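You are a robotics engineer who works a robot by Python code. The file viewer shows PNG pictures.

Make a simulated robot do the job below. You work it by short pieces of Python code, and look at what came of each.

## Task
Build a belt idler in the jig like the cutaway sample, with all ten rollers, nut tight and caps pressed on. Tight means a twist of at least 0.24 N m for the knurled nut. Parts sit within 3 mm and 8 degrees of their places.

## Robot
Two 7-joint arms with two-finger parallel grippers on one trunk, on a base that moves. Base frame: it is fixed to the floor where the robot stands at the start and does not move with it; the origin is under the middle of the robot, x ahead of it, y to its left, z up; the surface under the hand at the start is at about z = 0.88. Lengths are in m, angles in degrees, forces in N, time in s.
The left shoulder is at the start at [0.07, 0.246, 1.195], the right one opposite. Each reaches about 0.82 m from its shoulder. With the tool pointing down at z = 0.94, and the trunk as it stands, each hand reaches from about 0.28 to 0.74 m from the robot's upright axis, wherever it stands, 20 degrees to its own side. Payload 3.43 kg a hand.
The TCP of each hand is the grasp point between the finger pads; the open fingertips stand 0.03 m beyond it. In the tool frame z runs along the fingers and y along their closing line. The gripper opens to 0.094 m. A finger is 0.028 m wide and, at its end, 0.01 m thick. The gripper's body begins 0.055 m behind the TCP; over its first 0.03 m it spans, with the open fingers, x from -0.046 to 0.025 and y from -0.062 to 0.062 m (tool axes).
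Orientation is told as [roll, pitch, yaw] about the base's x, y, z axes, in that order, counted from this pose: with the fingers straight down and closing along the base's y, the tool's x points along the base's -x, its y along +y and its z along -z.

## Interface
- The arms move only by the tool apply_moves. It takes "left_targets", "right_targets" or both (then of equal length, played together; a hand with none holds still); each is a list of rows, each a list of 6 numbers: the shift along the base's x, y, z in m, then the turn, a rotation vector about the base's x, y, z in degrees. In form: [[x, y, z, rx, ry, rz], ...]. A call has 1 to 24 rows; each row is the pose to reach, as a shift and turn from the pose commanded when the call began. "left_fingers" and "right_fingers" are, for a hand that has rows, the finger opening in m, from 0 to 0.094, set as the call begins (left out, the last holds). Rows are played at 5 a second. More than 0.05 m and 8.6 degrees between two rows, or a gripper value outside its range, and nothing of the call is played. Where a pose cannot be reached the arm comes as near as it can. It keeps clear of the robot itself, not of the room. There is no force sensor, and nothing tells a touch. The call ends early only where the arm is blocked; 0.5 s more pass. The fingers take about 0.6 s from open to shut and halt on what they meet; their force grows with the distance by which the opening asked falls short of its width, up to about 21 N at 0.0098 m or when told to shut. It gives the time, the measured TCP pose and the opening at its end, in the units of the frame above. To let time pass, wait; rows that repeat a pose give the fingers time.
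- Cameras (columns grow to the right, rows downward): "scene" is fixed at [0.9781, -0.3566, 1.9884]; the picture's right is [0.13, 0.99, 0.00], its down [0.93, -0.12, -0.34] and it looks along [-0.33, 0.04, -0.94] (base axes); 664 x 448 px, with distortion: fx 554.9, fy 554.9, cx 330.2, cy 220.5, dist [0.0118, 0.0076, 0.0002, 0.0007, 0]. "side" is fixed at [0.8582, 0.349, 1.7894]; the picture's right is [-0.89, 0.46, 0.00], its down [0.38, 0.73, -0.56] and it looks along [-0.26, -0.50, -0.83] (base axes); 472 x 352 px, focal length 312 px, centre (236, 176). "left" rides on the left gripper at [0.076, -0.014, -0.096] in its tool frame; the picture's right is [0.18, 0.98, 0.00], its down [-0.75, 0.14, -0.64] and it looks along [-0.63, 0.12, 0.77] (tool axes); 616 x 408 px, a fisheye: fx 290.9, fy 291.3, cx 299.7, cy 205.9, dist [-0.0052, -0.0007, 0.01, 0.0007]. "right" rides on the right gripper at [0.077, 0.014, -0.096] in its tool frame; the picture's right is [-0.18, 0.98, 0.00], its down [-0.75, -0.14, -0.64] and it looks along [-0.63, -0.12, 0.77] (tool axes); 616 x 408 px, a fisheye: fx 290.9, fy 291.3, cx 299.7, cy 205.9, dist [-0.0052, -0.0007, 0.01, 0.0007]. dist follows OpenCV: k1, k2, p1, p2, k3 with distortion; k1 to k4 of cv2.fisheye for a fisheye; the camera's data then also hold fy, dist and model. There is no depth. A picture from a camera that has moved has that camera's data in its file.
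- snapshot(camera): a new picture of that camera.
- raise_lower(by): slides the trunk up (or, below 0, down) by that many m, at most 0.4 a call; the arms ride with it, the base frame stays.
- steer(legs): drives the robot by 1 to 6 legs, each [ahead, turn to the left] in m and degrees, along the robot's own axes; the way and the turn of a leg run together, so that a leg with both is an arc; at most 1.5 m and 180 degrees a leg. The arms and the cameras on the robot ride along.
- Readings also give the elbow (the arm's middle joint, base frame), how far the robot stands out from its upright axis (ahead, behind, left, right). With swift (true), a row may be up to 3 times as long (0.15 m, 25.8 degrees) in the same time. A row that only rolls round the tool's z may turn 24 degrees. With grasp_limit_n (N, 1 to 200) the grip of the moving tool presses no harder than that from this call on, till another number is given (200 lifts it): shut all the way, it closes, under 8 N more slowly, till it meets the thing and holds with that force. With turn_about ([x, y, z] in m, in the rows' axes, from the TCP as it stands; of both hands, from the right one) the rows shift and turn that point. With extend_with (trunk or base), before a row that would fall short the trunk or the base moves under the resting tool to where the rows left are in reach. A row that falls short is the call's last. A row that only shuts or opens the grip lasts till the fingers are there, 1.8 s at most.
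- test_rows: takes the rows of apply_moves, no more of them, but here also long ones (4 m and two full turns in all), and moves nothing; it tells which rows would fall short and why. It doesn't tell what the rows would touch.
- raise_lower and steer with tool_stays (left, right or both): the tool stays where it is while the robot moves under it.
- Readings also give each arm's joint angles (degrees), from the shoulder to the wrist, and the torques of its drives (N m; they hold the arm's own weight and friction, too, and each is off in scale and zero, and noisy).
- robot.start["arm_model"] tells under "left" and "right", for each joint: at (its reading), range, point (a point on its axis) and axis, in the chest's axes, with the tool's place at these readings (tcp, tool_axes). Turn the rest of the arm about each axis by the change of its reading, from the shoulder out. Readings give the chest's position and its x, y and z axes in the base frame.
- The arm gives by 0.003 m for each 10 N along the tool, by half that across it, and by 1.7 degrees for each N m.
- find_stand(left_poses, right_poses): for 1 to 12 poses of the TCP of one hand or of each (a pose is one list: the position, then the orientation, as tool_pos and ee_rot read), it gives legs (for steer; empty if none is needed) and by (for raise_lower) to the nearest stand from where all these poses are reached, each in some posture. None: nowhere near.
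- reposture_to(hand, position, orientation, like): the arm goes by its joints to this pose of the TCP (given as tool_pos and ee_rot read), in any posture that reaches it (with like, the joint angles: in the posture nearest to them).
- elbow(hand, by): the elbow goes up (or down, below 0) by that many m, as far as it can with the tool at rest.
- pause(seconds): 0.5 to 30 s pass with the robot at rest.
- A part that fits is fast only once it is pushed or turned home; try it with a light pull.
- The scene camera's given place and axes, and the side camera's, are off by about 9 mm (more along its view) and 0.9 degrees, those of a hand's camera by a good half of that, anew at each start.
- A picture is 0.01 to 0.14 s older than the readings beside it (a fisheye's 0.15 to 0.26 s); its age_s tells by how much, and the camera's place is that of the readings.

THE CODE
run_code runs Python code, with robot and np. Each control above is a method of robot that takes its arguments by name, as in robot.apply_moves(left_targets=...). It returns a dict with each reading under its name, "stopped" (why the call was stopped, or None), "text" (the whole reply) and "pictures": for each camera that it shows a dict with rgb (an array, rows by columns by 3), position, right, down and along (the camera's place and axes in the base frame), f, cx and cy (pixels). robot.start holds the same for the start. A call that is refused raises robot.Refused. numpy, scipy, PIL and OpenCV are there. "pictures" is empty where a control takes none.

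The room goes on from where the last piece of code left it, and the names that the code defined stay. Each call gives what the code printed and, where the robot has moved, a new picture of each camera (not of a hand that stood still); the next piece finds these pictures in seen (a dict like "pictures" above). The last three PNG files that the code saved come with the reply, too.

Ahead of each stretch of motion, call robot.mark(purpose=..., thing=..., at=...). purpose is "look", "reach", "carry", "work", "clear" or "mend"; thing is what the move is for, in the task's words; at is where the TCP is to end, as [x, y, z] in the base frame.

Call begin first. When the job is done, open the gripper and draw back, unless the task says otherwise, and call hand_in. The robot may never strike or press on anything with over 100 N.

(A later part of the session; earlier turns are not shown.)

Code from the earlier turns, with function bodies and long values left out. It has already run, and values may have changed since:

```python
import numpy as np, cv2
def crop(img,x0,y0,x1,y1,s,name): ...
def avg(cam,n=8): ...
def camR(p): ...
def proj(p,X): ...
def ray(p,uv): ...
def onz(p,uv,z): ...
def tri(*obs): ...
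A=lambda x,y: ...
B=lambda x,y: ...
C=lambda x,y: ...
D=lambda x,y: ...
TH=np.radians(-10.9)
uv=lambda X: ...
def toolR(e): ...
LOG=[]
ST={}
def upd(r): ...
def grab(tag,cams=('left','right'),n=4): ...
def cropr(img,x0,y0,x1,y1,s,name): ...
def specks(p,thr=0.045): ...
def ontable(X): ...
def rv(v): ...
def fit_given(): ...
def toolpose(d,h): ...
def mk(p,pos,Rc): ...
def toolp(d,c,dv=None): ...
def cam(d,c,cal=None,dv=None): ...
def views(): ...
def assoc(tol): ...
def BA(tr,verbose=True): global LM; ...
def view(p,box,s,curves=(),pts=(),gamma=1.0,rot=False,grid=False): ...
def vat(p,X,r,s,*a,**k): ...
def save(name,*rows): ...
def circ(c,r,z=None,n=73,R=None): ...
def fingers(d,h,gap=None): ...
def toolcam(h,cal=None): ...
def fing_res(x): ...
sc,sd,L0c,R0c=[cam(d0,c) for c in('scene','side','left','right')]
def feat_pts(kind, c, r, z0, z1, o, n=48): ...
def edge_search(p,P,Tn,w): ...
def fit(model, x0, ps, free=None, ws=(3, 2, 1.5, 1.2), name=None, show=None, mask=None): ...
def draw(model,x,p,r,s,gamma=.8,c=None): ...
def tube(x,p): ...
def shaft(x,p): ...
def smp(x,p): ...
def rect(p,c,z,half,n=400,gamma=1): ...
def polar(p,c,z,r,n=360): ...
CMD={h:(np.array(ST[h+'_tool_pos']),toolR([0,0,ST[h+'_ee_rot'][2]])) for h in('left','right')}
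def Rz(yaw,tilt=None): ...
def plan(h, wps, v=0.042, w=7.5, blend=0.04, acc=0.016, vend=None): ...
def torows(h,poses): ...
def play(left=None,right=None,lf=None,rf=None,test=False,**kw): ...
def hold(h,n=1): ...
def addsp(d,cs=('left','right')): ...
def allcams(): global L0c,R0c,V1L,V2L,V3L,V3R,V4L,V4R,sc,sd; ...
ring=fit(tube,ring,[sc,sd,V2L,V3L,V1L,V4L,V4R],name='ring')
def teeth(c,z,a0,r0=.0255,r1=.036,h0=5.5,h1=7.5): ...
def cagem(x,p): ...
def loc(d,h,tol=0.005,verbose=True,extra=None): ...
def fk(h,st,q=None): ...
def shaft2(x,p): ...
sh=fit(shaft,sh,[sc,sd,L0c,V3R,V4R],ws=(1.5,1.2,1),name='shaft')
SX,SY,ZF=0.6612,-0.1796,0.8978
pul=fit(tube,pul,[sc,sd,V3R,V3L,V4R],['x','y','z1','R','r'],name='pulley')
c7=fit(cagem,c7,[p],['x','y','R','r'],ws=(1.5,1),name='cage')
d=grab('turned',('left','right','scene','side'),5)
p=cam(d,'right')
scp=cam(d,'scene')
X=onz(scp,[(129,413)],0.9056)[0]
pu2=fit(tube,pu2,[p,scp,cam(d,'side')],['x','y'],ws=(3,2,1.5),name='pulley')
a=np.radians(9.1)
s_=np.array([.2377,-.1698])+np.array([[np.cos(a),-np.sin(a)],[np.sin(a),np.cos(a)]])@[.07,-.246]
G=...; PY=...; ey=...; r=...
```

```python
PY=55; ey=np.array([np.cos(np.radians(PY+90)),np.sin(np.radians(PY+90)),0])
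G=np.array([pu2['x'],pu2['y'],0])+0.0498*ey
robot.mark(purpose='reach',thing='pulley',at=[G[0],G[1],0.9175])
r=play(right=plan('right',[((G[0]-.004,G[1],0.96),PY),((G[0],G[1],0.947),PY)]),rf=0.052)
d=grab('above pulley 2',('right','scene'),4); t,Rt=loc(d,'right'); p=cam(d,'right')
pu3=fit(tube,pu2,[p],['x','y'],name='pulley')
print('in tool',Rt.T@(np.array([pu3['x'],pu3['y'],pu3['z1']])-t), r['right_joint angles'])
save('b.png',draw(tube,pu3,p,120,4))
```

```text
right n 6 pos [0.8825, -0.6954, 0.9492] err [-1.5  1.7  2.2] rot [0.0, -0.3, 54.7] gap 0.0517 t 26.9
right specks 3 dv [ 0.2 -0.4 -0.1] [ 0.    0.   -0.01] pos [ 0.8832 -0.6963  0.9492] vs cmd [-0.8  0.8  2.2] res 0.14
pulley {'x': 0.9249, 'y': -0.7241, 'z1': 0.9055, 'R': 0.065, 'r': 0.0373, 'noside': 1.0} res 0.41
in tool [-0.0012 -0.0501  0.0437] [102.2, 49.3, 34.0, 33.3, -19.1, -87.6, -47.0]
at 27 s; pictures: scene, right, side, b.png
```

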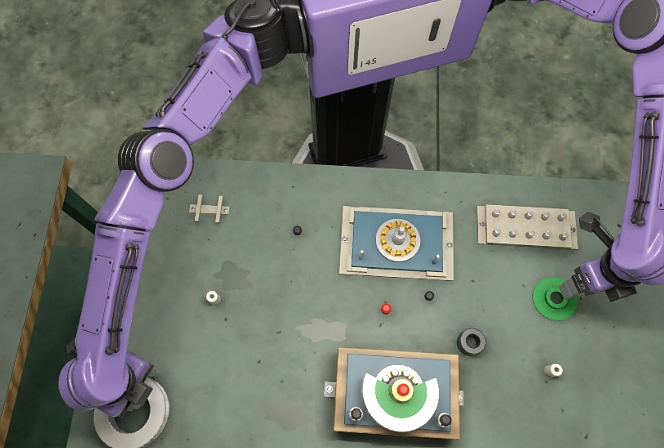

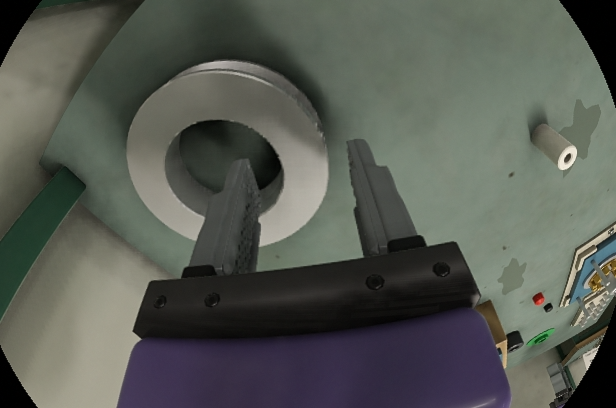

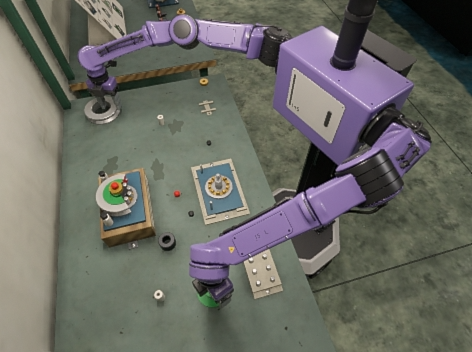

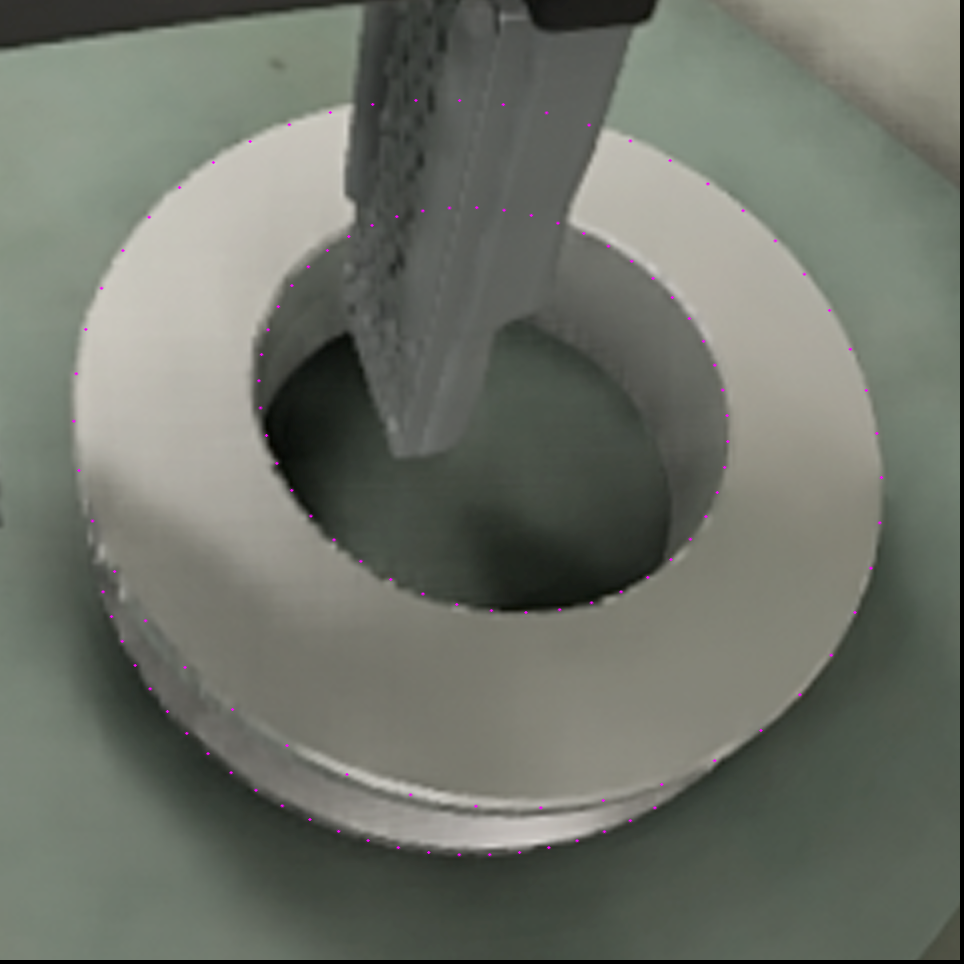

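```python
c0=CMD['right'][0]
r=play(right=plan('right',[((c0[0]+.0005,c0[1]+.0005,0.916),None,0.018)]))
r=play(right=hold('right'),rf=0.0)
d=grab('pulley gripped',('right',),3); t,Rt=loc(d,'right'); p=cam(d,'right')
pu3=fit(tube,pu3,[p],['x','y'],name='pulley'); inh0=Rt.T@(np.array([pu3['x'],pu3['y'],pu3['z1']])-t); print(inh0); tq0=np.array(r['right_joint torques'])
robot.mark(purpose='carry',thing='pulley',at=[SX+.0498*ey[0],SY+.0498*ey[1],0.942])
c0=CMD['right'][0]
r=play(right=plan('right',[((c0[0]-.002,c0[1]+.001,0.945),None,0.015),((c0[0]-.015,c0[1]+.012,0.965),None,0.02)],acc=0.01))
d=grab('pulley lifted',('right',),3); t,Rt=loc(d,'right'); p=cam(d,'right')
print(r['right_joint torques'],tq0)
def tiltm(base):
    def m(x,p):
        c=np.array([x['x'],x['y'],x['z1']]); Q=rv([x['ax'],x['ay'],0]); q=dict(p); q['position']=c+Q.T@(p['position']-c)
        y=dict(x,z0=x['z1']-x['H'])
        return [(c+(P-c)@Q.T,T@Q.T) for P,T in base(y,q)]
    return m
w=t+Rt@inh0
ph=fit(tiltm(tube),dict(pu3,x=w[0],y=w[1],z1=w[2],ax=0,ay=0,H=.029),[p],['x','y','z1','ax','ay'],ws=(8,6,4,3,2,1.5),name='held')
print(Rt.T@(np.array([ph['x'],ph['y'],ph['z1']])-t),np.degrees([ph['ax'],ph['ay']]))
save('b.png',draw(tiltm(tube),ph,p,140,4))
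```

```text
right n 3 pos [0.8833, -0.6977, 0.9182] err [-1.2 -1.1  2.2] rot [0.1, -0.3, 55.1] gap 0.0517 t 28.1
right n 1 pos [0.8832, -0.6976, 0.9179] err [-1.3 -1.   1.9] rot [0.1, -0.4, 55.2] gap 0.0295 t 28.7
right specks 3 dv [ 0.6 -0.1 -1.8] [-0.02 -0.01 -0.01] pos [ 0.8842 -0.6981  0.9157] vs cmd [-0.3 -1.4 -0.3] res 0.13
pulley {'x': 0.9266, 'y': -0.7263, 'z1': 0.9055, 'R': 0.065, 'r': 0.0373, 'noside': 1.0} res 0.25
[-0.001  -0.051   0.0101]
right n 5 pos [0.8685, -0.6843, 0.9644] err [-1.   0.3 -0.6] rot [0.6, -0.2, 55.0] gap 0.0295 t 30.3
right specks 4 dv [ 0.7 -0.4 -0.6] [-0.   -0.   -0.01] pos [ 0.8684 -0.6849  0.9635] vs cmd [-1.1 -0.3 -1.5] res 0.05
[20.2, -6.65, 5.62, -7.11, -0.09, -0.02, -0.06] [18.61 -0.95  2.41 -6.04 -0.07  0.11 -0.03]
held {'x': 0.91, 'y': -0.713, 'z1': 0.9534, 'R': 0.065, 'r': 0.0373, 'noside': 1.0, 'ax': 0.0028, 'ay': 0.0025, 'H': 0.029} res 0.23
[-0.0007 -0.0503  0.0096] [0.1602 0.1408]
at 30 s; pictures: scene, right, side, b.png
```

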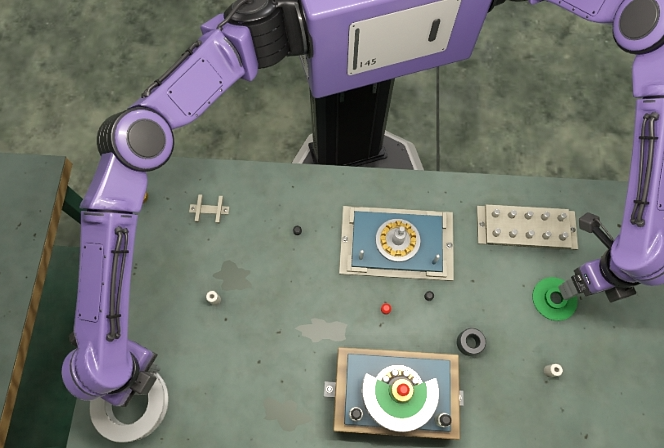

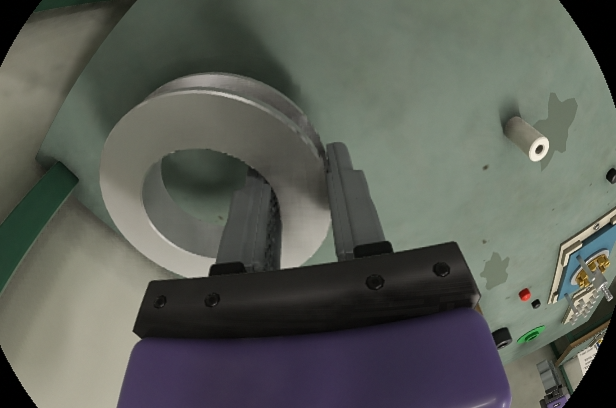

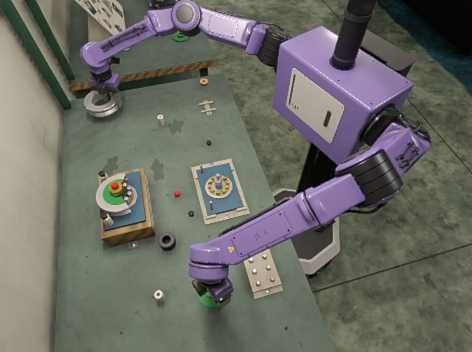

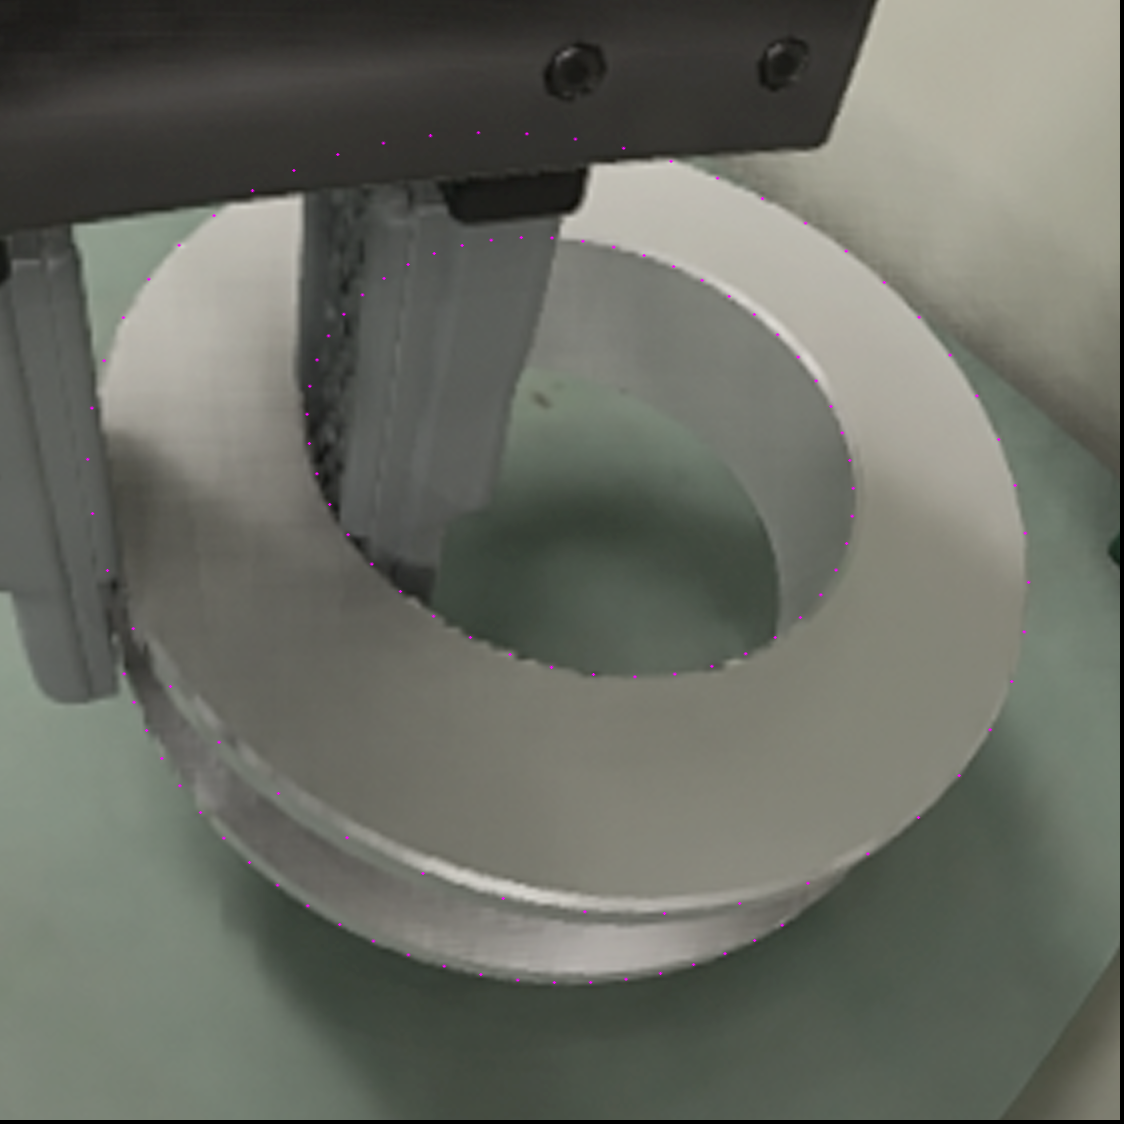

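```python
inhP=np.array([-0.0008,-0.0505,0.0098])
T0=np.array([SX-.0004,SY-.0004,0])-(Rz(PY)@inhP)*[1,1,0]
robot.mark(purpose='carry',thing='pulley',at=[T0[0],T0[1],0.942])
pr=plan('right',[((0.83,-0.64,1.02),PY),((0.70,-0.36,1.035),PY),((T0[0],T0[1],1.035),PY),((T0[0],T0[1],0.957),PY,0.02)],v=0.036,acc=0.011,blend=0.03)
print(np.array([q[0] for q in pr])[-9:])
rr=play(right=pr,test=True)
if 'every row' in rr['text']:
    r=play(right=pr); print(r['right_joint angles'])
    d=grab('pulley hover',('right',),4); t,Rt=loc(d,'right'); p=cam(d,'right')
    w=t+Rt@inhP
    ph=fit(tiltm(tube),dict(ph,x=w[0],y=w[1],z1=w[2]),[p],['x','y','z1','ax','ay'],ws=(4,3,2,1.5),name='held')
    print(Rt.T@(np.array([ph['x'],ph['y'],ph['z1']])-t),np.degrees([ph['ax'],ph['ay']]))
    save('b.png',view(p,(80,50,360,300),4,[circ([SX,SY,0.9383],.0125),circ([SX,SY,ZF],.0125),circ([SX,SY,.9658],.0053)]+teeth([c7['x'],c7['y']],.9118,25.1),rot=True,gamma=.7))
```

```text
[[ 0.6514 -0.235   1.035 ]
 [ 0.6388 -0.2025  1.035 ]
 [ 0.6281 -0.1751  1.0348]
 [ 0.622  -0.1594  1.0282]
 [ 0.6194 -0.1528  1.0157]
 [ 0.619  -0.1517  0.9973]
 [ 0.619  -0.1517  0.9783]
 [ 0.619  -0.1517  0.9645]
 [ 0.619  -0.1517  0.957 ]]
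24 rows; every row is in reach
right n 24 pos [0.6184, -0.1515, 0.9573] err [-0.6  0.2  0.3] rot [0.0, -0.3, 55.2] gap 0.0295 t 35.7
[133.8, 9.1, 43.2, 118.7, -43.2, -50.4, 43.2]
right specks 5 dv [-0.7 -0.6  0.6] [-0.01  0.   -0.01] pos [ 0.6165 -0.1532  0.9581] vs cmd [-2.5 -1.5  1.1] res 0.09
held {'x': 0.6583, 'y': -0.1815, 'z1': 0.9481, 'R': 0.065, 'r': 0.0373, 'noside': 1.0, 'ax': 0.0016, 'ay': -0.007, 'H': 0.029} res 0.2
[-0.0006 -0.0505  0.01  ] [ 0.0895 -0.4021]
at 36 s; pictures: scene, right, side, b.png
```

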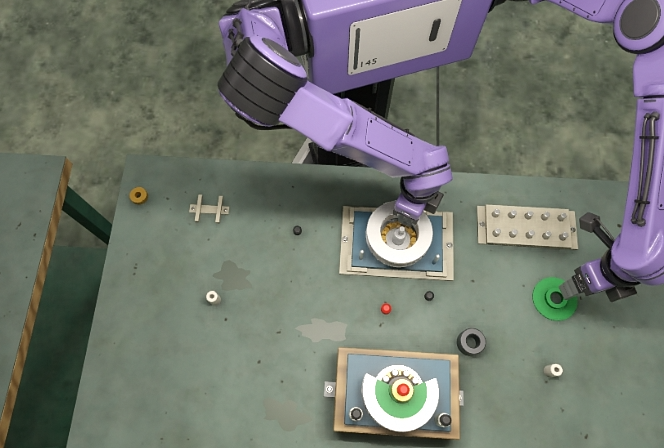

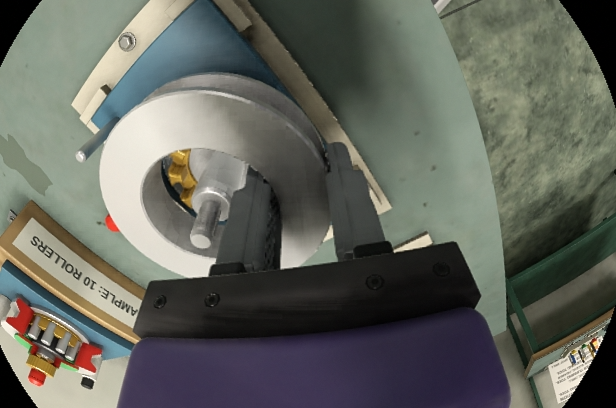

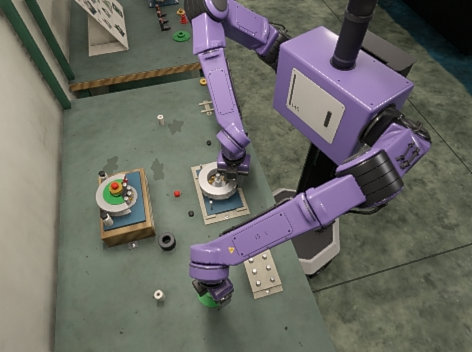

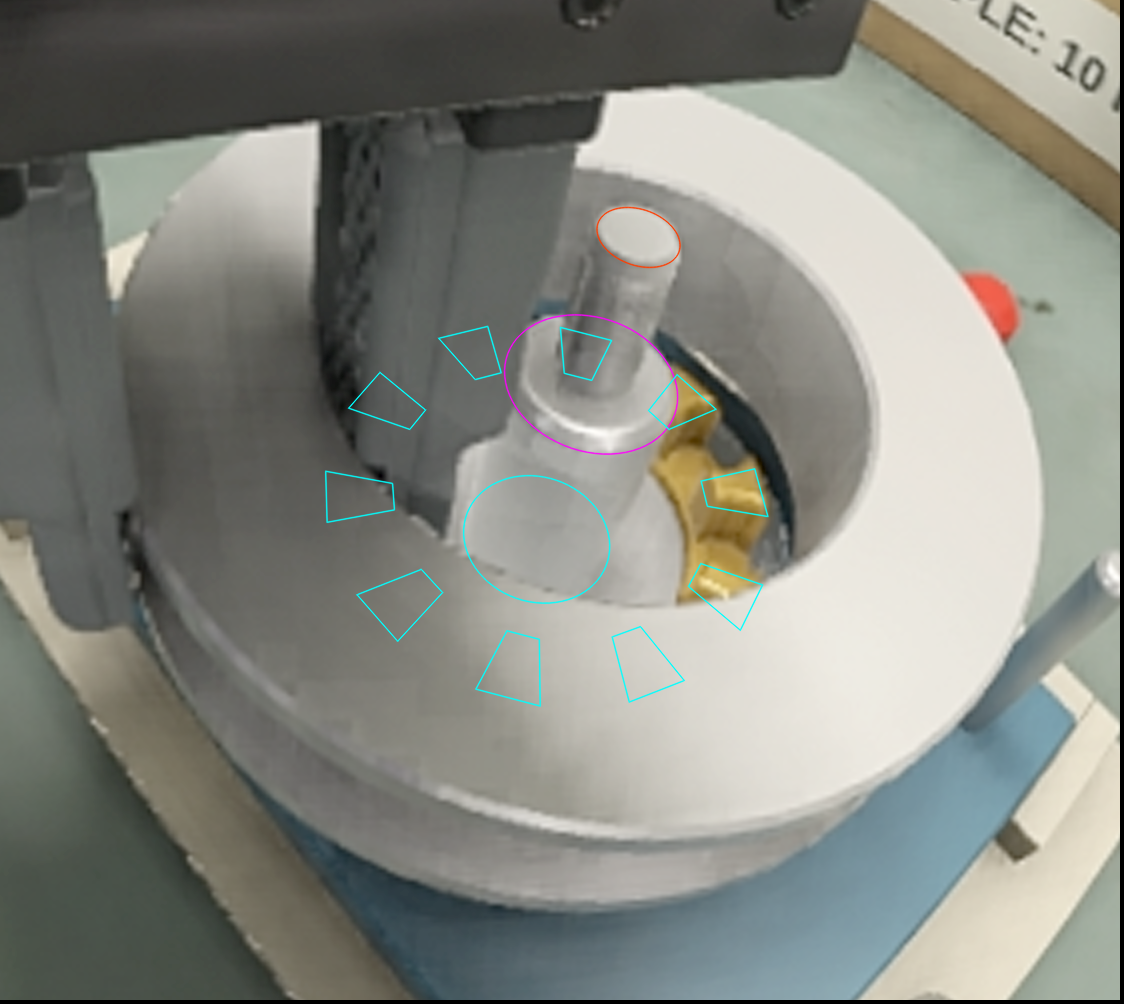

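```python
d['scene'],_=avg('scene',6); d['side'],_=avg('side',6); scp=cam(d,'scene'); sdp=cam(d,'side')
def top2(x,p):
    o=p['position'];c=(x['x'],x['y']); return [feat_pts('full',c,x['R'],x['z1'],0,o,72),feat_pts('full',c,x['r'],x['z1'],0,o,72)]
a=fit(top2,dict(ph),[scp],['x','y'],name='scene pulley')
a=fit(top2,dict(ph),[scp,sdp],['x','y','z1'],name='scene+side pulley')
b=fit(shaft,dict(sh,z1=.9383),[sc],['x','y'],name='scene shaft (start)')
scc=cam(LOG[9],'scene'); print(LOG[9]['tag'])
def cage3(x,p):
    o=p['position'];c=(x['x'],x['y']); return [feat_pts('full',c,x['R'],ZF+.004,0,o,72),feat_pts('full',c,x['r'],ZF+.003,0,o,72)]
c=fit(cage3,dict(c7),[scc],['x','y','R','r'],name='scene cage')
save('a.png',[draw(top2,a,scp,45,7),draw(cage3,c,scc,30,10)])
```

```text
scene pulley {'x': 0.6596, 'y': -0.1819, 'z1': 0.9481, 'R': 0.065, 'r': 0.0373, 'noside': 1.0, 'ax': 0.0016, 'ay': -0.007, 'H': 0.029} res 0.29
scene+side pulley {'x': 0.6589, 'y': -0.1816, 'z1': 0.9467, 'R': 0.065, 'r': 0.0373, 'noside': 1.0, 'ax': 0.0016, 'ay': -0.007, 'H': 0.029} res 0.2
scene shaft (start) {'x': 0.661, 'y': -0.1796, 'Rf': 0.0457, 'zf': 0.8978, 'R1': 0.0123, 'z1': 0.9383, 'R2': 0.0048, 'z2': 0.9673} res 0.2
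above pulley
scene cage {'x': 0.6611, 'y': -0.1798, 'R': 0.037, 'r': 0.0246, 'z': 0.8978} res 0.25
at 36 s; pictures: a.png
```

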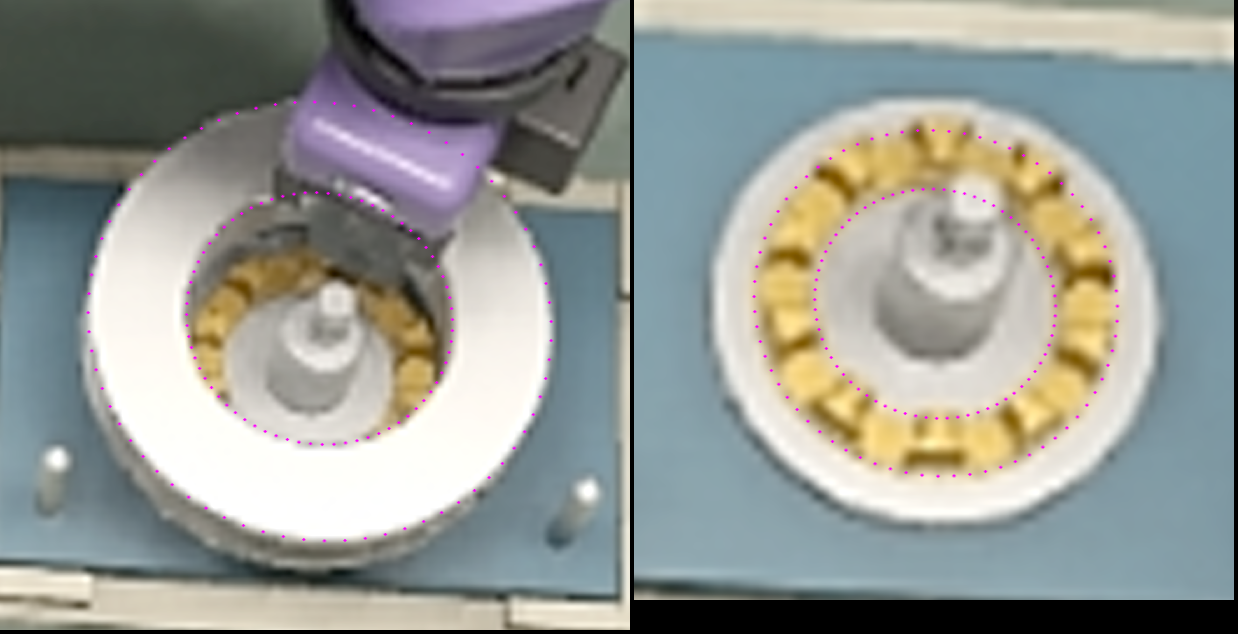

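```python
def pulcheck(tag):
    global ph
    d=grab(tag,('right','scene','side'),4); t,Rt=loc(d,'right'); p=cam(d,'right'); w=t+Rt@inhP
    ph=fit(tiltm(tube),dict(ph,x=w[0],y=w[1],z1=w[2]),[p],['x','y','z1','ax','ay'],ws=(4,3,2,1.5),name='held')
    print(Rt.T@(np.array([ph['x'],ph['y'],ph['z1']])-t),np.degrees([ph['ax'],ph['ay']]))
    a=fit(top2,dict(ph),[cam(d,'scene'),cam(d,'side')],['x','y','z1'],name='scene+side pulley')
    save('b.png',view(p,(80,50,360,300),4,[circ([SX,SY,0.9383],.0125),circ([SX,SY,ZF],.0125),circ([SX,SY,.9658],.0053)]+teeth([SX,SY],.9118,25.1),rot=True,gamma=.7))
    return d
c0,R0_=CMD['right']
r=play(right=plan('right',[(c0+[.0024,.0019,-.003],rv(np.radians([0,.3,0]))@R0_,0.003)]))
d=pulcheck('pulley hover 2')
```

```text
right n 2 pos [0.6192, -0.1496, 0.9537] err [-2.2  0.2 -0.3] rot [0.4, 0.2, 55.1] gap 0.0295 t 36.4
right specks 6 dv [-0.6 -1.1  0.6] [-0.   -0.01  0.03] pos [ 0.6187 -0.1514  0.955 ] vs cmd [-2.6 -1.6  1. ] res 0.24
held {'x': 0.6605, 'y': -0.1797, 'z1': 0.945, 'R': 0.065, 'r': 0.0373, 'noside': 1.0, 'ax': -0.0038, 'ay': 0.0111, 'H': 0.029} res 0.25
[-0.0006 -0.0505  0.0097] [-0.2195  0.6332]
scene+side pulley {'x': 0.6607, 'y': -0.179, 'z1': 0.9426, 'R': 0.065, 'r': 0.0373, 'noside': 1.0, 'ax': -0.0038, 'ay': 0.0111, 'H': 0.029} res 0.19
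at 36 s; pictures: scene, right, side, b.png
```

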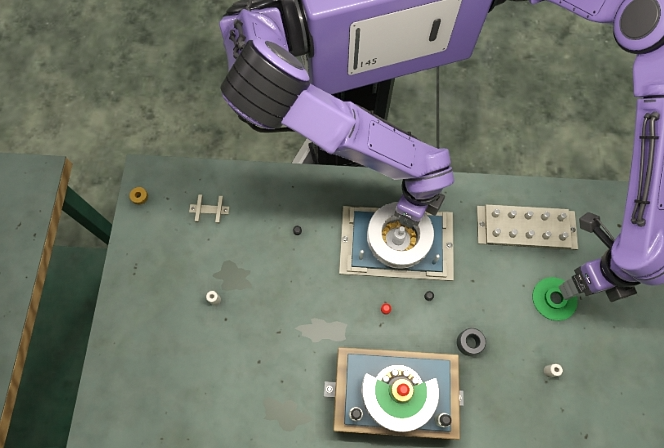

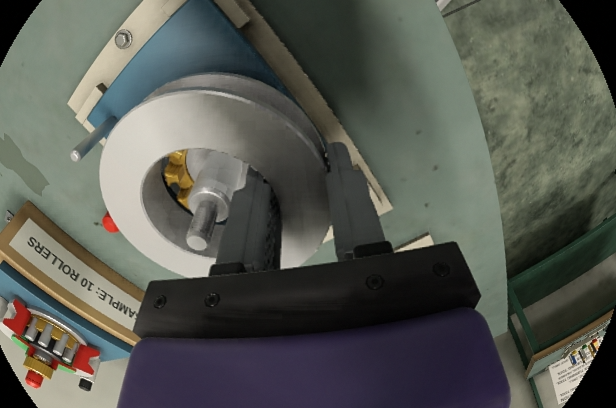

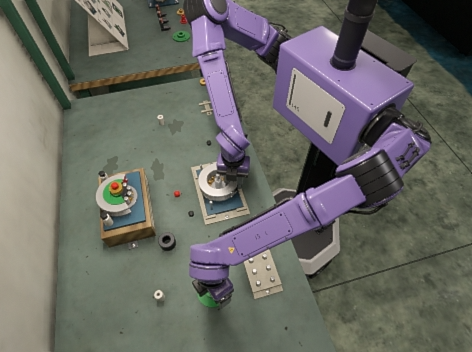

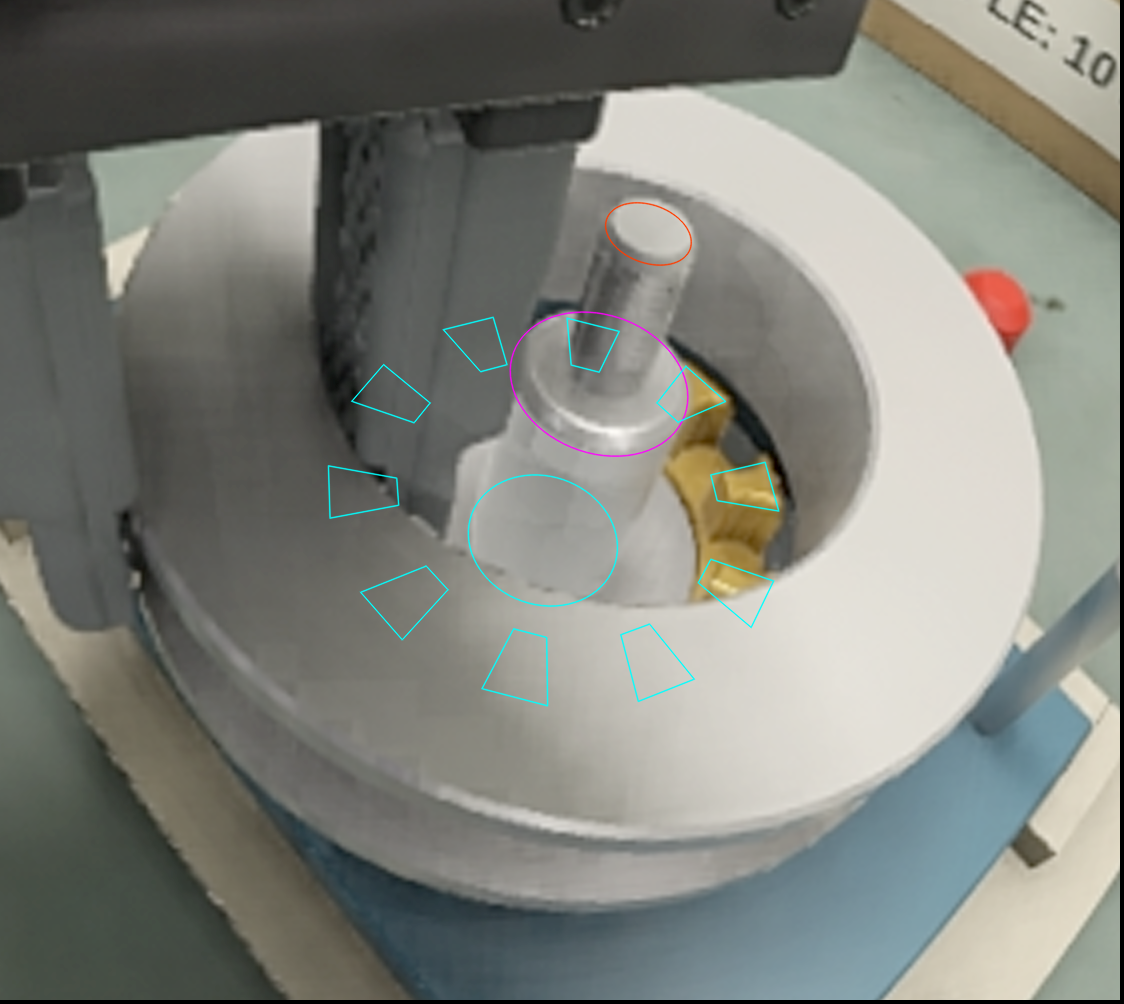

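```python
c0,R0_=CMD['right']
r=play(right=plan('right',[(c0+[.0003,0,-.0117],None,0.003)]))
d=pulcheck('pulley low')
```

```text
right n 4 pos [0.6197, -0.1495, 0.9476] err [-2.   0.3  5.3] rot [-0.1, 0.1, 55.1] gap 0.0295 t 37.5
right specks 6 dv [-0.7  0.1 -0.3] [ 0.02  0.03 -0.04] pos [ 0.6186 -0.1503  0.9471] vs cmd [-3.1 -0.5  4.8] res 0.18
held {'x': 0.6603, 'y': -0.1788, 'z1': 0.9373, 'R': 0.065, 'r': 0.0373, 'noside': 1.0, 'ax': -0.001, 'ay': -0.0045, 'H': 0.029} res 0.16
[-0.0005 -0.0505  0.0099] [-0.0575 -0.2574]
scene+side pulley {'x': 0.661, 'y': -0.1792, 'z1': 0.9364, 'R': 0.065, 'r': 0.0373, 'noside': 1.0, 'ax': -0.001, 'ay': -0.0045, 'H': 0.029} res 0.2
at 38 s; pictures: scene, right, side, b.png
```

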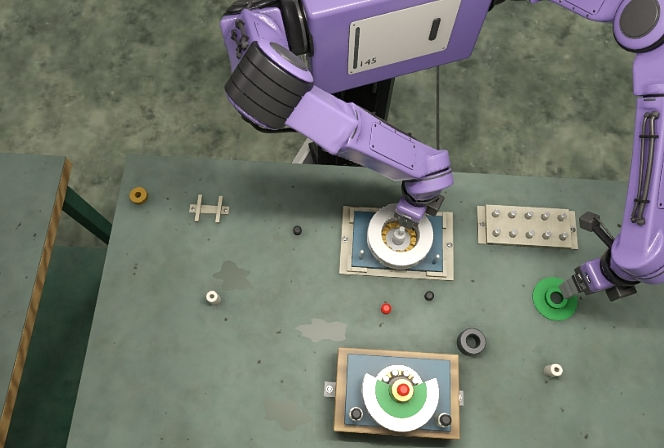

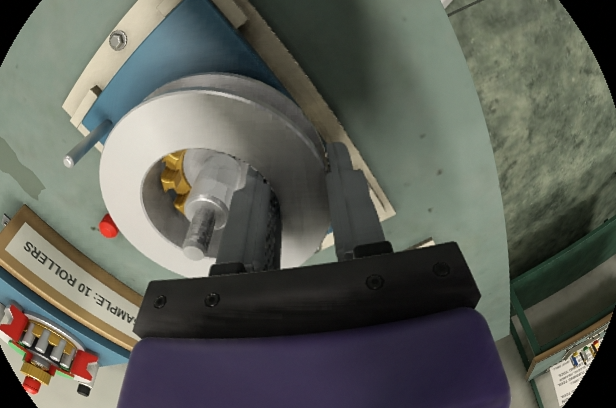

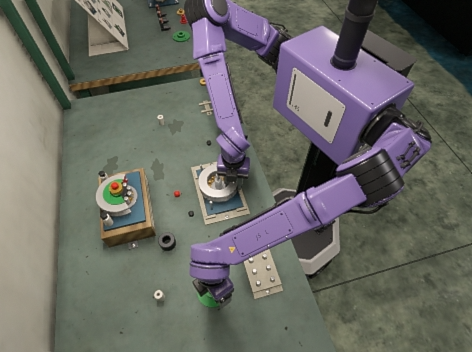

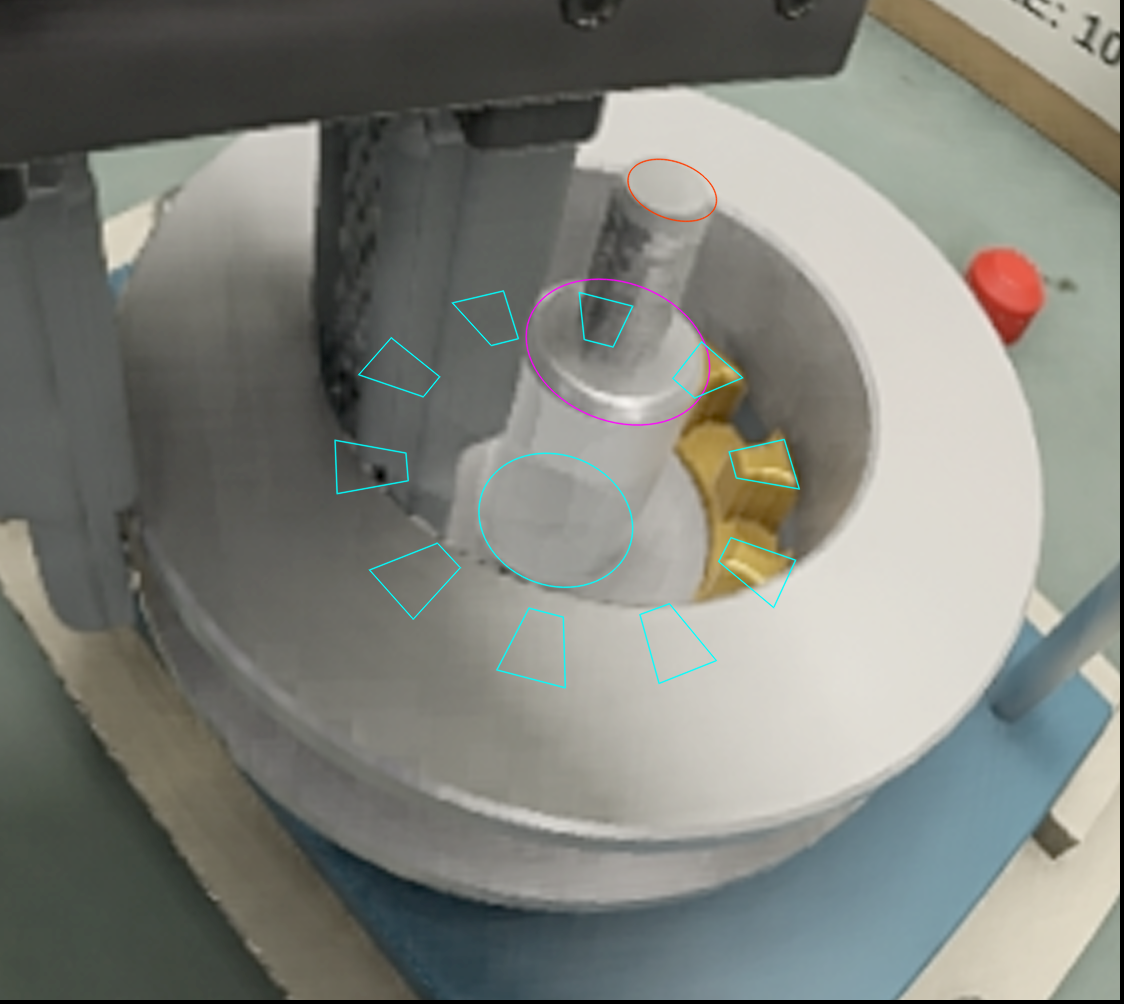

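```python
def jac(h,st):
    q=np.array(st[h+'_joint angles']); J=[]
    for i in range(7):
        e=np.zeros(7);e[i]=0.01;J.append((fk(h,st,q+e)-fk(h,st,q-e))/np.radians(0.02))
    return np.array(J).T
for e in LOG[-3:]: print(e['tag'],e['st']['right_joint torques'],e['st']['right_joint angles'],fk('right',e['st']),e['st']['chest position'])
print(jac('right',ST))
# tooth height by triangulation of one tooth corner set in three close views
V=[cam(LOG[4],'right'),cam(LOG[8],'right'),cam(LOG[-3],'right')]
print(LOG[8]['tag'])
save('a.png',[vat(V[1],[SX,SY,.905],80,4,teeth([c7['x'],c7['y']],z,25.1),gamma=.7,rot=True) for z in(.9098,.9128)],[vat(V[2],[SX+.01,SY-.025,.908],35,9,teeth([SX,SY],z,25.1),gamma=.7,rot=True) for z in(.9098,.9128)])
```

```text
pulley hover [15.94, 3.17, 5.46, -5.06, -0.23, -0.21, -0.01] [133.8, 9.1, 43.2, 118.7, -43.2, -50.4, 43.2] [ 0.6162 -0.1508  0.958 ] [0.2372, -0.1693, 1.1944]
pulley hover 2 [16.55, 3.27, 6.05, -5.47, -0.06, -0.37, -0.09] [132.8, 8.6, 43.2, 117.4, -42.5, -51.0, 42.6] [ 0.6188 -0.1487  0.9547] [0.2373, -0.1694, 1.1944]
pulley low [12.92, 1.81, 3.45, -3.65, -0.08, 0.09, 0.0] [132.3, 7.5, 42.5, 117.1, -43.6, -49.7, 43.0] [ 0.6196 -0.1487  0.9475] [0.2368, -0.1699, 1.1937]
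[[ 0.2432  0.1611 -0.1658 -0.4137 -0.1282 -0.0228  0.    ]
 [ 0.0389 -0.0395  0.3669 -0.1842  0.0114  0.1629  0.0001]
 [ 0.3116  0.1392  0.1922 -0.1467 -0.0001 -0.0003 -0.    ]]
cage released
at 38 s; pictures: a.png
```

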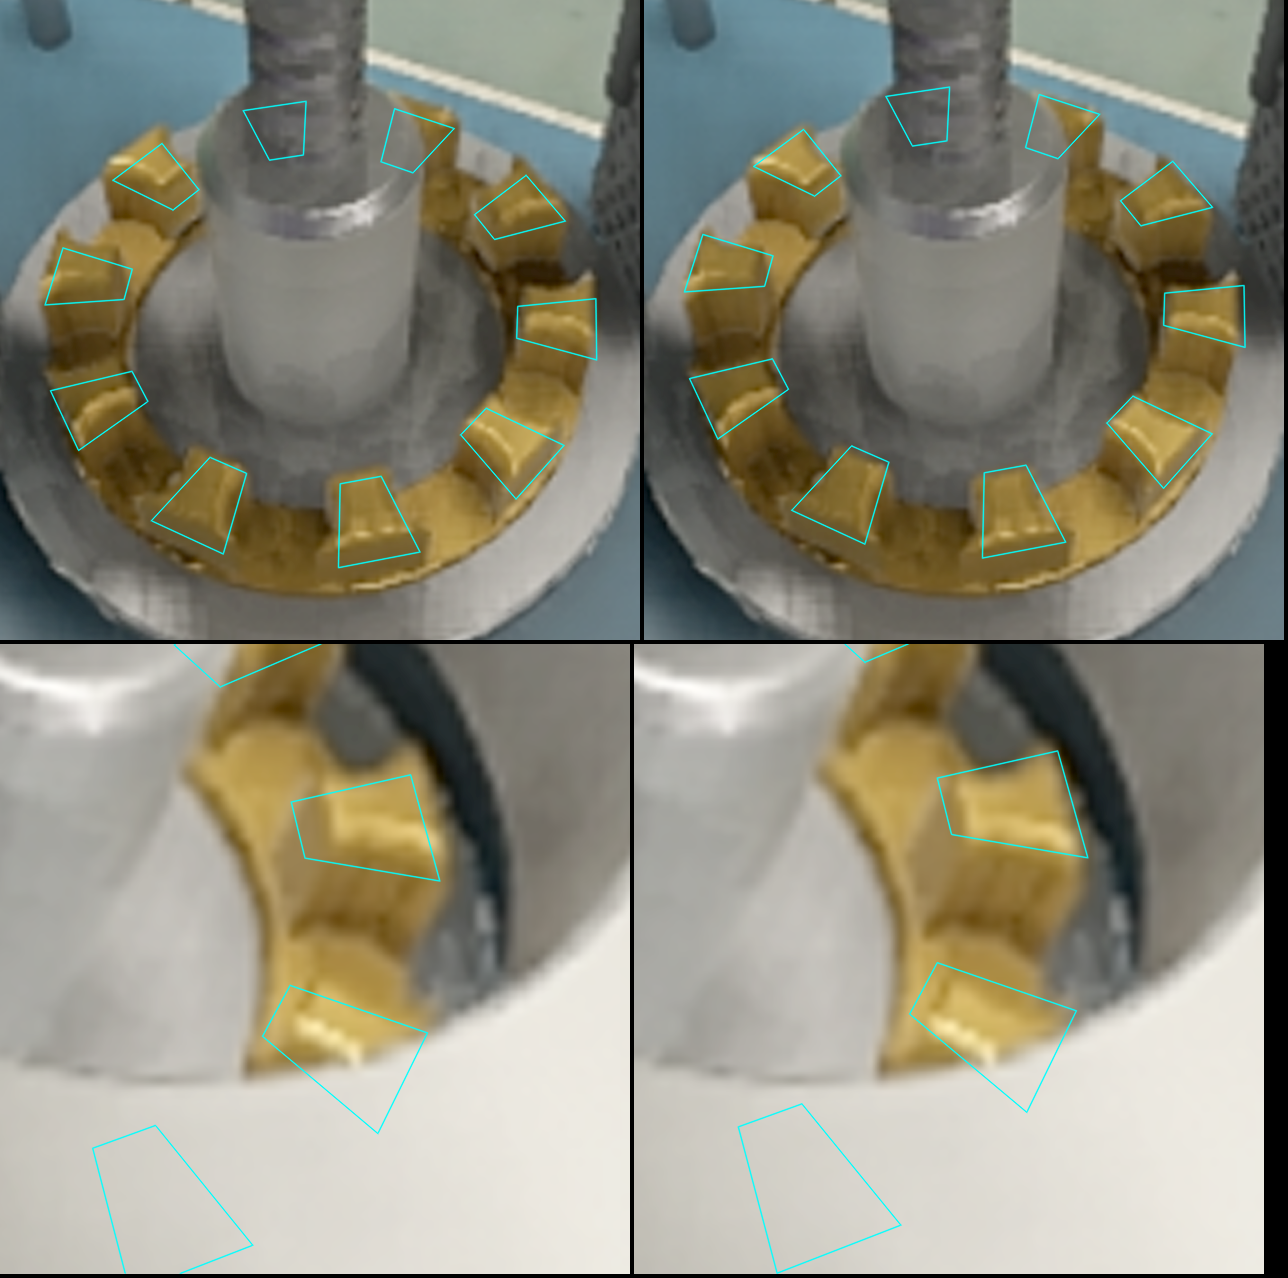

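```python
c0,R0_=CMD['right']
r=play(right=plan('right',[(c0+[.0004,-.0004,.0052],None,0.006)]))
robot.mark(purpose='clear',thing='pulley',at=[c0[0],c0[1],1.02])
r=play(right=hold('right',2),rf=0.037)
d=grab('pulley released',('right','scene','side'),4); t,Rt=loc(d,'right'); p=cam(d,'right')
ph=fit(tiltm(tube),dict(ph,x=SX,y=SY,z1=.9285,ax=0,ay=0),[p],['x','y','z1','ax','ay'],ws=(4,3,2,1.5),name='seated')
a=fit(top2,dict(ph),[cam(d,'scene'),cam(d,'side')],['x','y','z1'],name='scene+side pulley')
save('b.png',draw(tiltm(tube),ph,p,130,4))
```

```text
right n 1 pos [0.6224, -0.15, 0.9491] err [0.3 0.2 1.6] rot [0.3, 0.2, 55.1] gap 0.0295 t 38.4
right n 2 pos [0.6205, -0.1511, 0.9486] err [-1.6 -0.9  1.1] rot [0.3, 0.2, 55.1] gap 0.0375 t 39.5
Traceback (most recent call last):
  File "code37", line 6, in <module>
    d=grab('pulley released',('right','scene','side'),4); t,Rt=loc(d,'right'); p=cam(d,'right')
                                                               ~~~^^^^^^^^^^^
  File "code20", line 6, in loc
    s=specks(p); q=cam(d,h); X=onz(q,s[:,:2],ZT); p['sp']=s[ontable(X)&(ray(q,s[:,:2])[:,2]<-0.3)]
                                                            ~~~~~~~^^^
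  File "code8", line 23, in ontable
    q=uv(X); return (q[:,0]>0.53)&(q[:,0]<1.15)&(q[:,1]>-0.63)&(q[:,1]<0.55)
  File "code5", line 3, in <lambda>
    uv=lambda X:np.c_[np.atleast_2d(X)@U,np.atleast_2d(X)@V,np.atleast_2d(X)[:,2]]
                                         ~~~~~~~~~~~~~~~~^~
TypeError: unsupported operand type(s) for *: 'float' and 'dict'
at 39 s; pictures: scene, right, side
```

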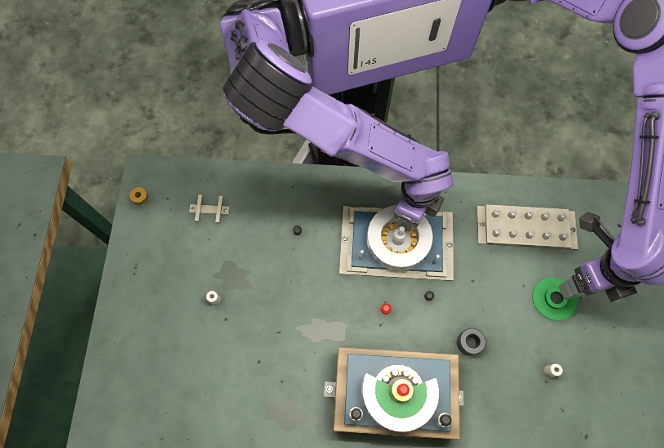

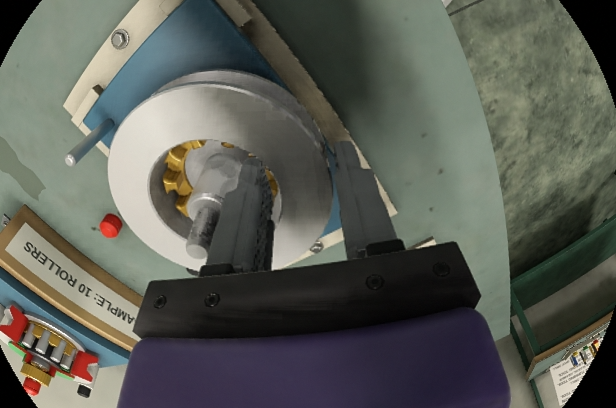

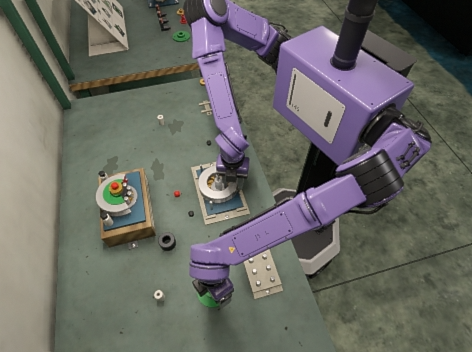

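```python
U_=np.array([np.cos(TH),np.sin(TH),0]); V_=np.array([-np.sin(TH),np.cos(TH),0])
def uv(X,U_=U_,V_=V_): return np.c_[np.atleast_2d(X)@U_,np.atleast_2d(X)@V_,np.atleast_2d(X)[:,2]]
t,Rt=loc(d,'right'); p=cam(d,'right')
ph=fit(tiltm(tube),dict(ph,x=SX,y=SY,z1=.9285,ax=0,ay=0),[p],['x','y','z1','ax','ay'],ws=(4,3,2,1.5),name='seated')
a=fit(top2,dict(ph),[cam(d,'scene'),cam(d,'side')],['x','y','z1'],name='scene+side pulley')
save('b.png',draw(tiltm(tube),ph,p,130,4))
```

```text
right specks 9 dv [ 0.1 -0.3 -1.3] [ 0.    0.01 -0.03] pos [ 0.6204 -0.1514  0.9479] vs cmd [-1.7 -1.2  0.4] res 0.21
seated {'x': 0.6616, 'y': -0.1789, 'z1': 0.9295, 'R': 0.065, 'r': 0.0373, 'noside': 1.0, 'ax': 0.0041, 'ay': -0.0073, 'H': 0.029} res 0.33
scene+side pulley {'x': 0.662, 'y': -0.179, 'z1': 0.929, 'R': 0.065, 'r': 0.0373, 'noside': 1.0, 'ax': 0.0041, 'ay': -0.0073, 'H': 0.029} res 0.21
at 39 s; pictures: b.png
```

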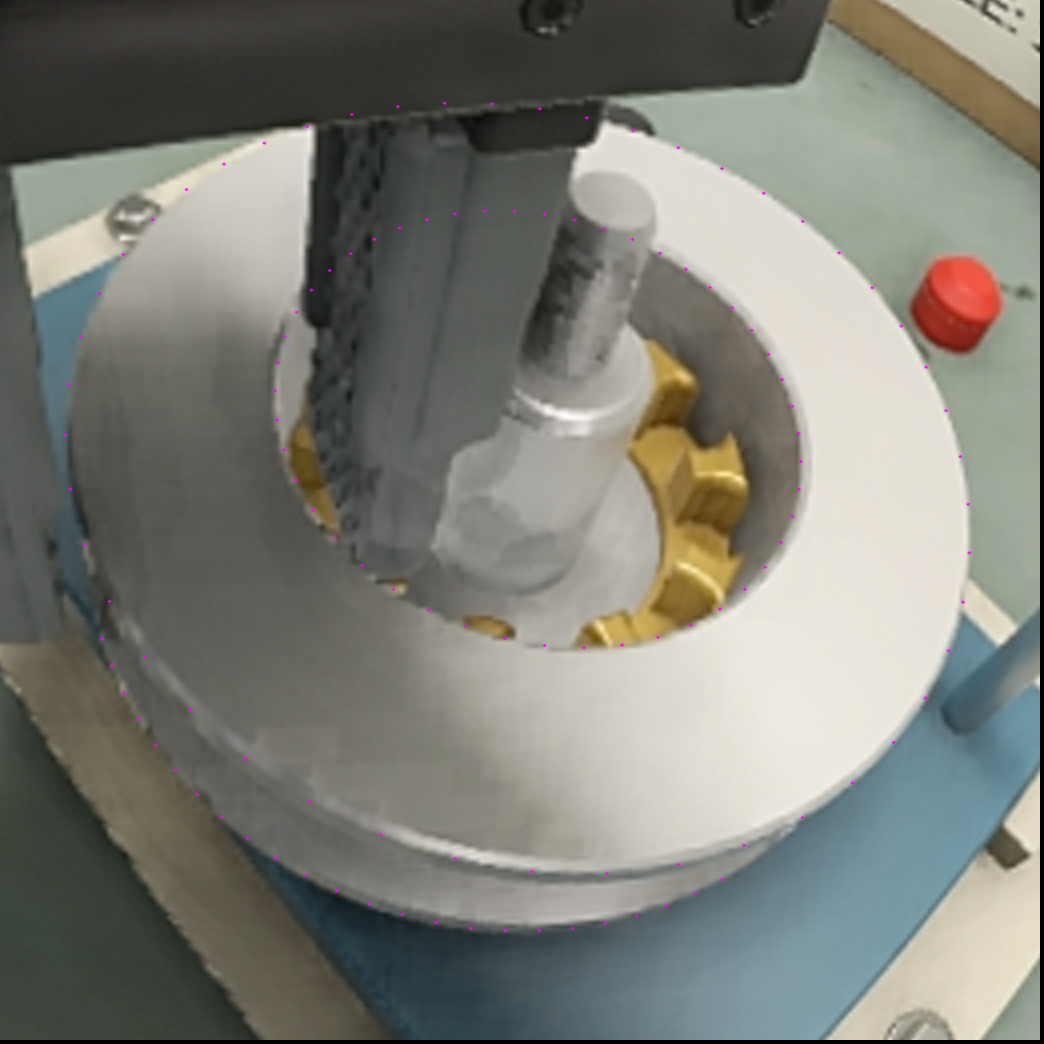

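```python
c0,R0_=CMD['right']
r=play(right=plan('right',[(c0+[-.0005,.0005,.025],None,0.02),(c0+[-.002,0,.078],None)]))
robot.mark(purpose='reach',thing='inner ring',at=[ring['x'],ring['y'],0.994])
r=upd(robot.steer(legs=[[0,-20]])); print(r['text'])
d=grab('turned back',('left','right','scene','side'),5)
def resync(d,h):
    t,Rt=loc(d,h); CMD[h]=(t,Rz(np.degrees(np.arctan2(-Rt[1,0],-Rt[0,0])))); return t,Rt
for h in('left','right'): resync(d,h)
```

```text
right n 5 pos [0.6185, -0.1498, 1.0255] err [-1.6  0.4  0. ] rot [0.3, 0.2, 55.1] gap 0.0375 t 40.9
clock: 42.6
left_tool_pos: [0.8849, -0.0792, 0.9946]
left_ee_rot: [0.0, 0.0, -11.2]
left_finger_gap: 0.0699
left_joint angles: [122.4, 13.0, 24.1, 68.6, -11.3, -72.0, 39.1]
left_joint torques: [20.38, -0.34, 5.25, -6.17, -0.11, 0.16, 0.06]
left_elbow: [0.6133, 0.0602, 1.3249]
right_tool_pos: [0.6017, -0.2828, 1.0271]
right_ee_rot: [0.3, 0.3, 35.0]
right_finger_gap: 0.0375
right_joint angles: [140.3, 14.2, 48.2, 118.1, -31.7, -62.1, 41.1]
right_joint torques: [13.21, 2.5, 5.03, -5.34, 0.09, -0.19, -0.04]
right_elbow: [0.4421, -0.5134, 1.4013]
trunk travel left (down, up): [-0.774, 0.066]
robot x, y, heading: [0.2379, -0.1699, -10.9]
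stands out: [0.678, 0.272, 0.371, 0.365]
chest position: [0.2361, -0.1691, 1.1945]
chest axes: [[0.9812, -0.1929, -0.0001], [0.1929, 0.9812, -0.0009], [0.0002, 0.0009, 1.0]]
left specks 10 dv [ 0.9 -2.  -0.6] [ 0.05 -0.01 -0.14] pos [ 0.8852 -0.0812  0.9942] vs cmd [  71.9 -220.    -0. ] res 0.16
right specks 20 dv [-0.1 -2.1 -0.5] [ 0.08  0.05 -0.09] pos [ 0.6017 -0.2844  1.0257] vs cmd [ -18.4 -134.2    0.2] res 0.12
at 43 s; pictures: scene, right, left, side
```

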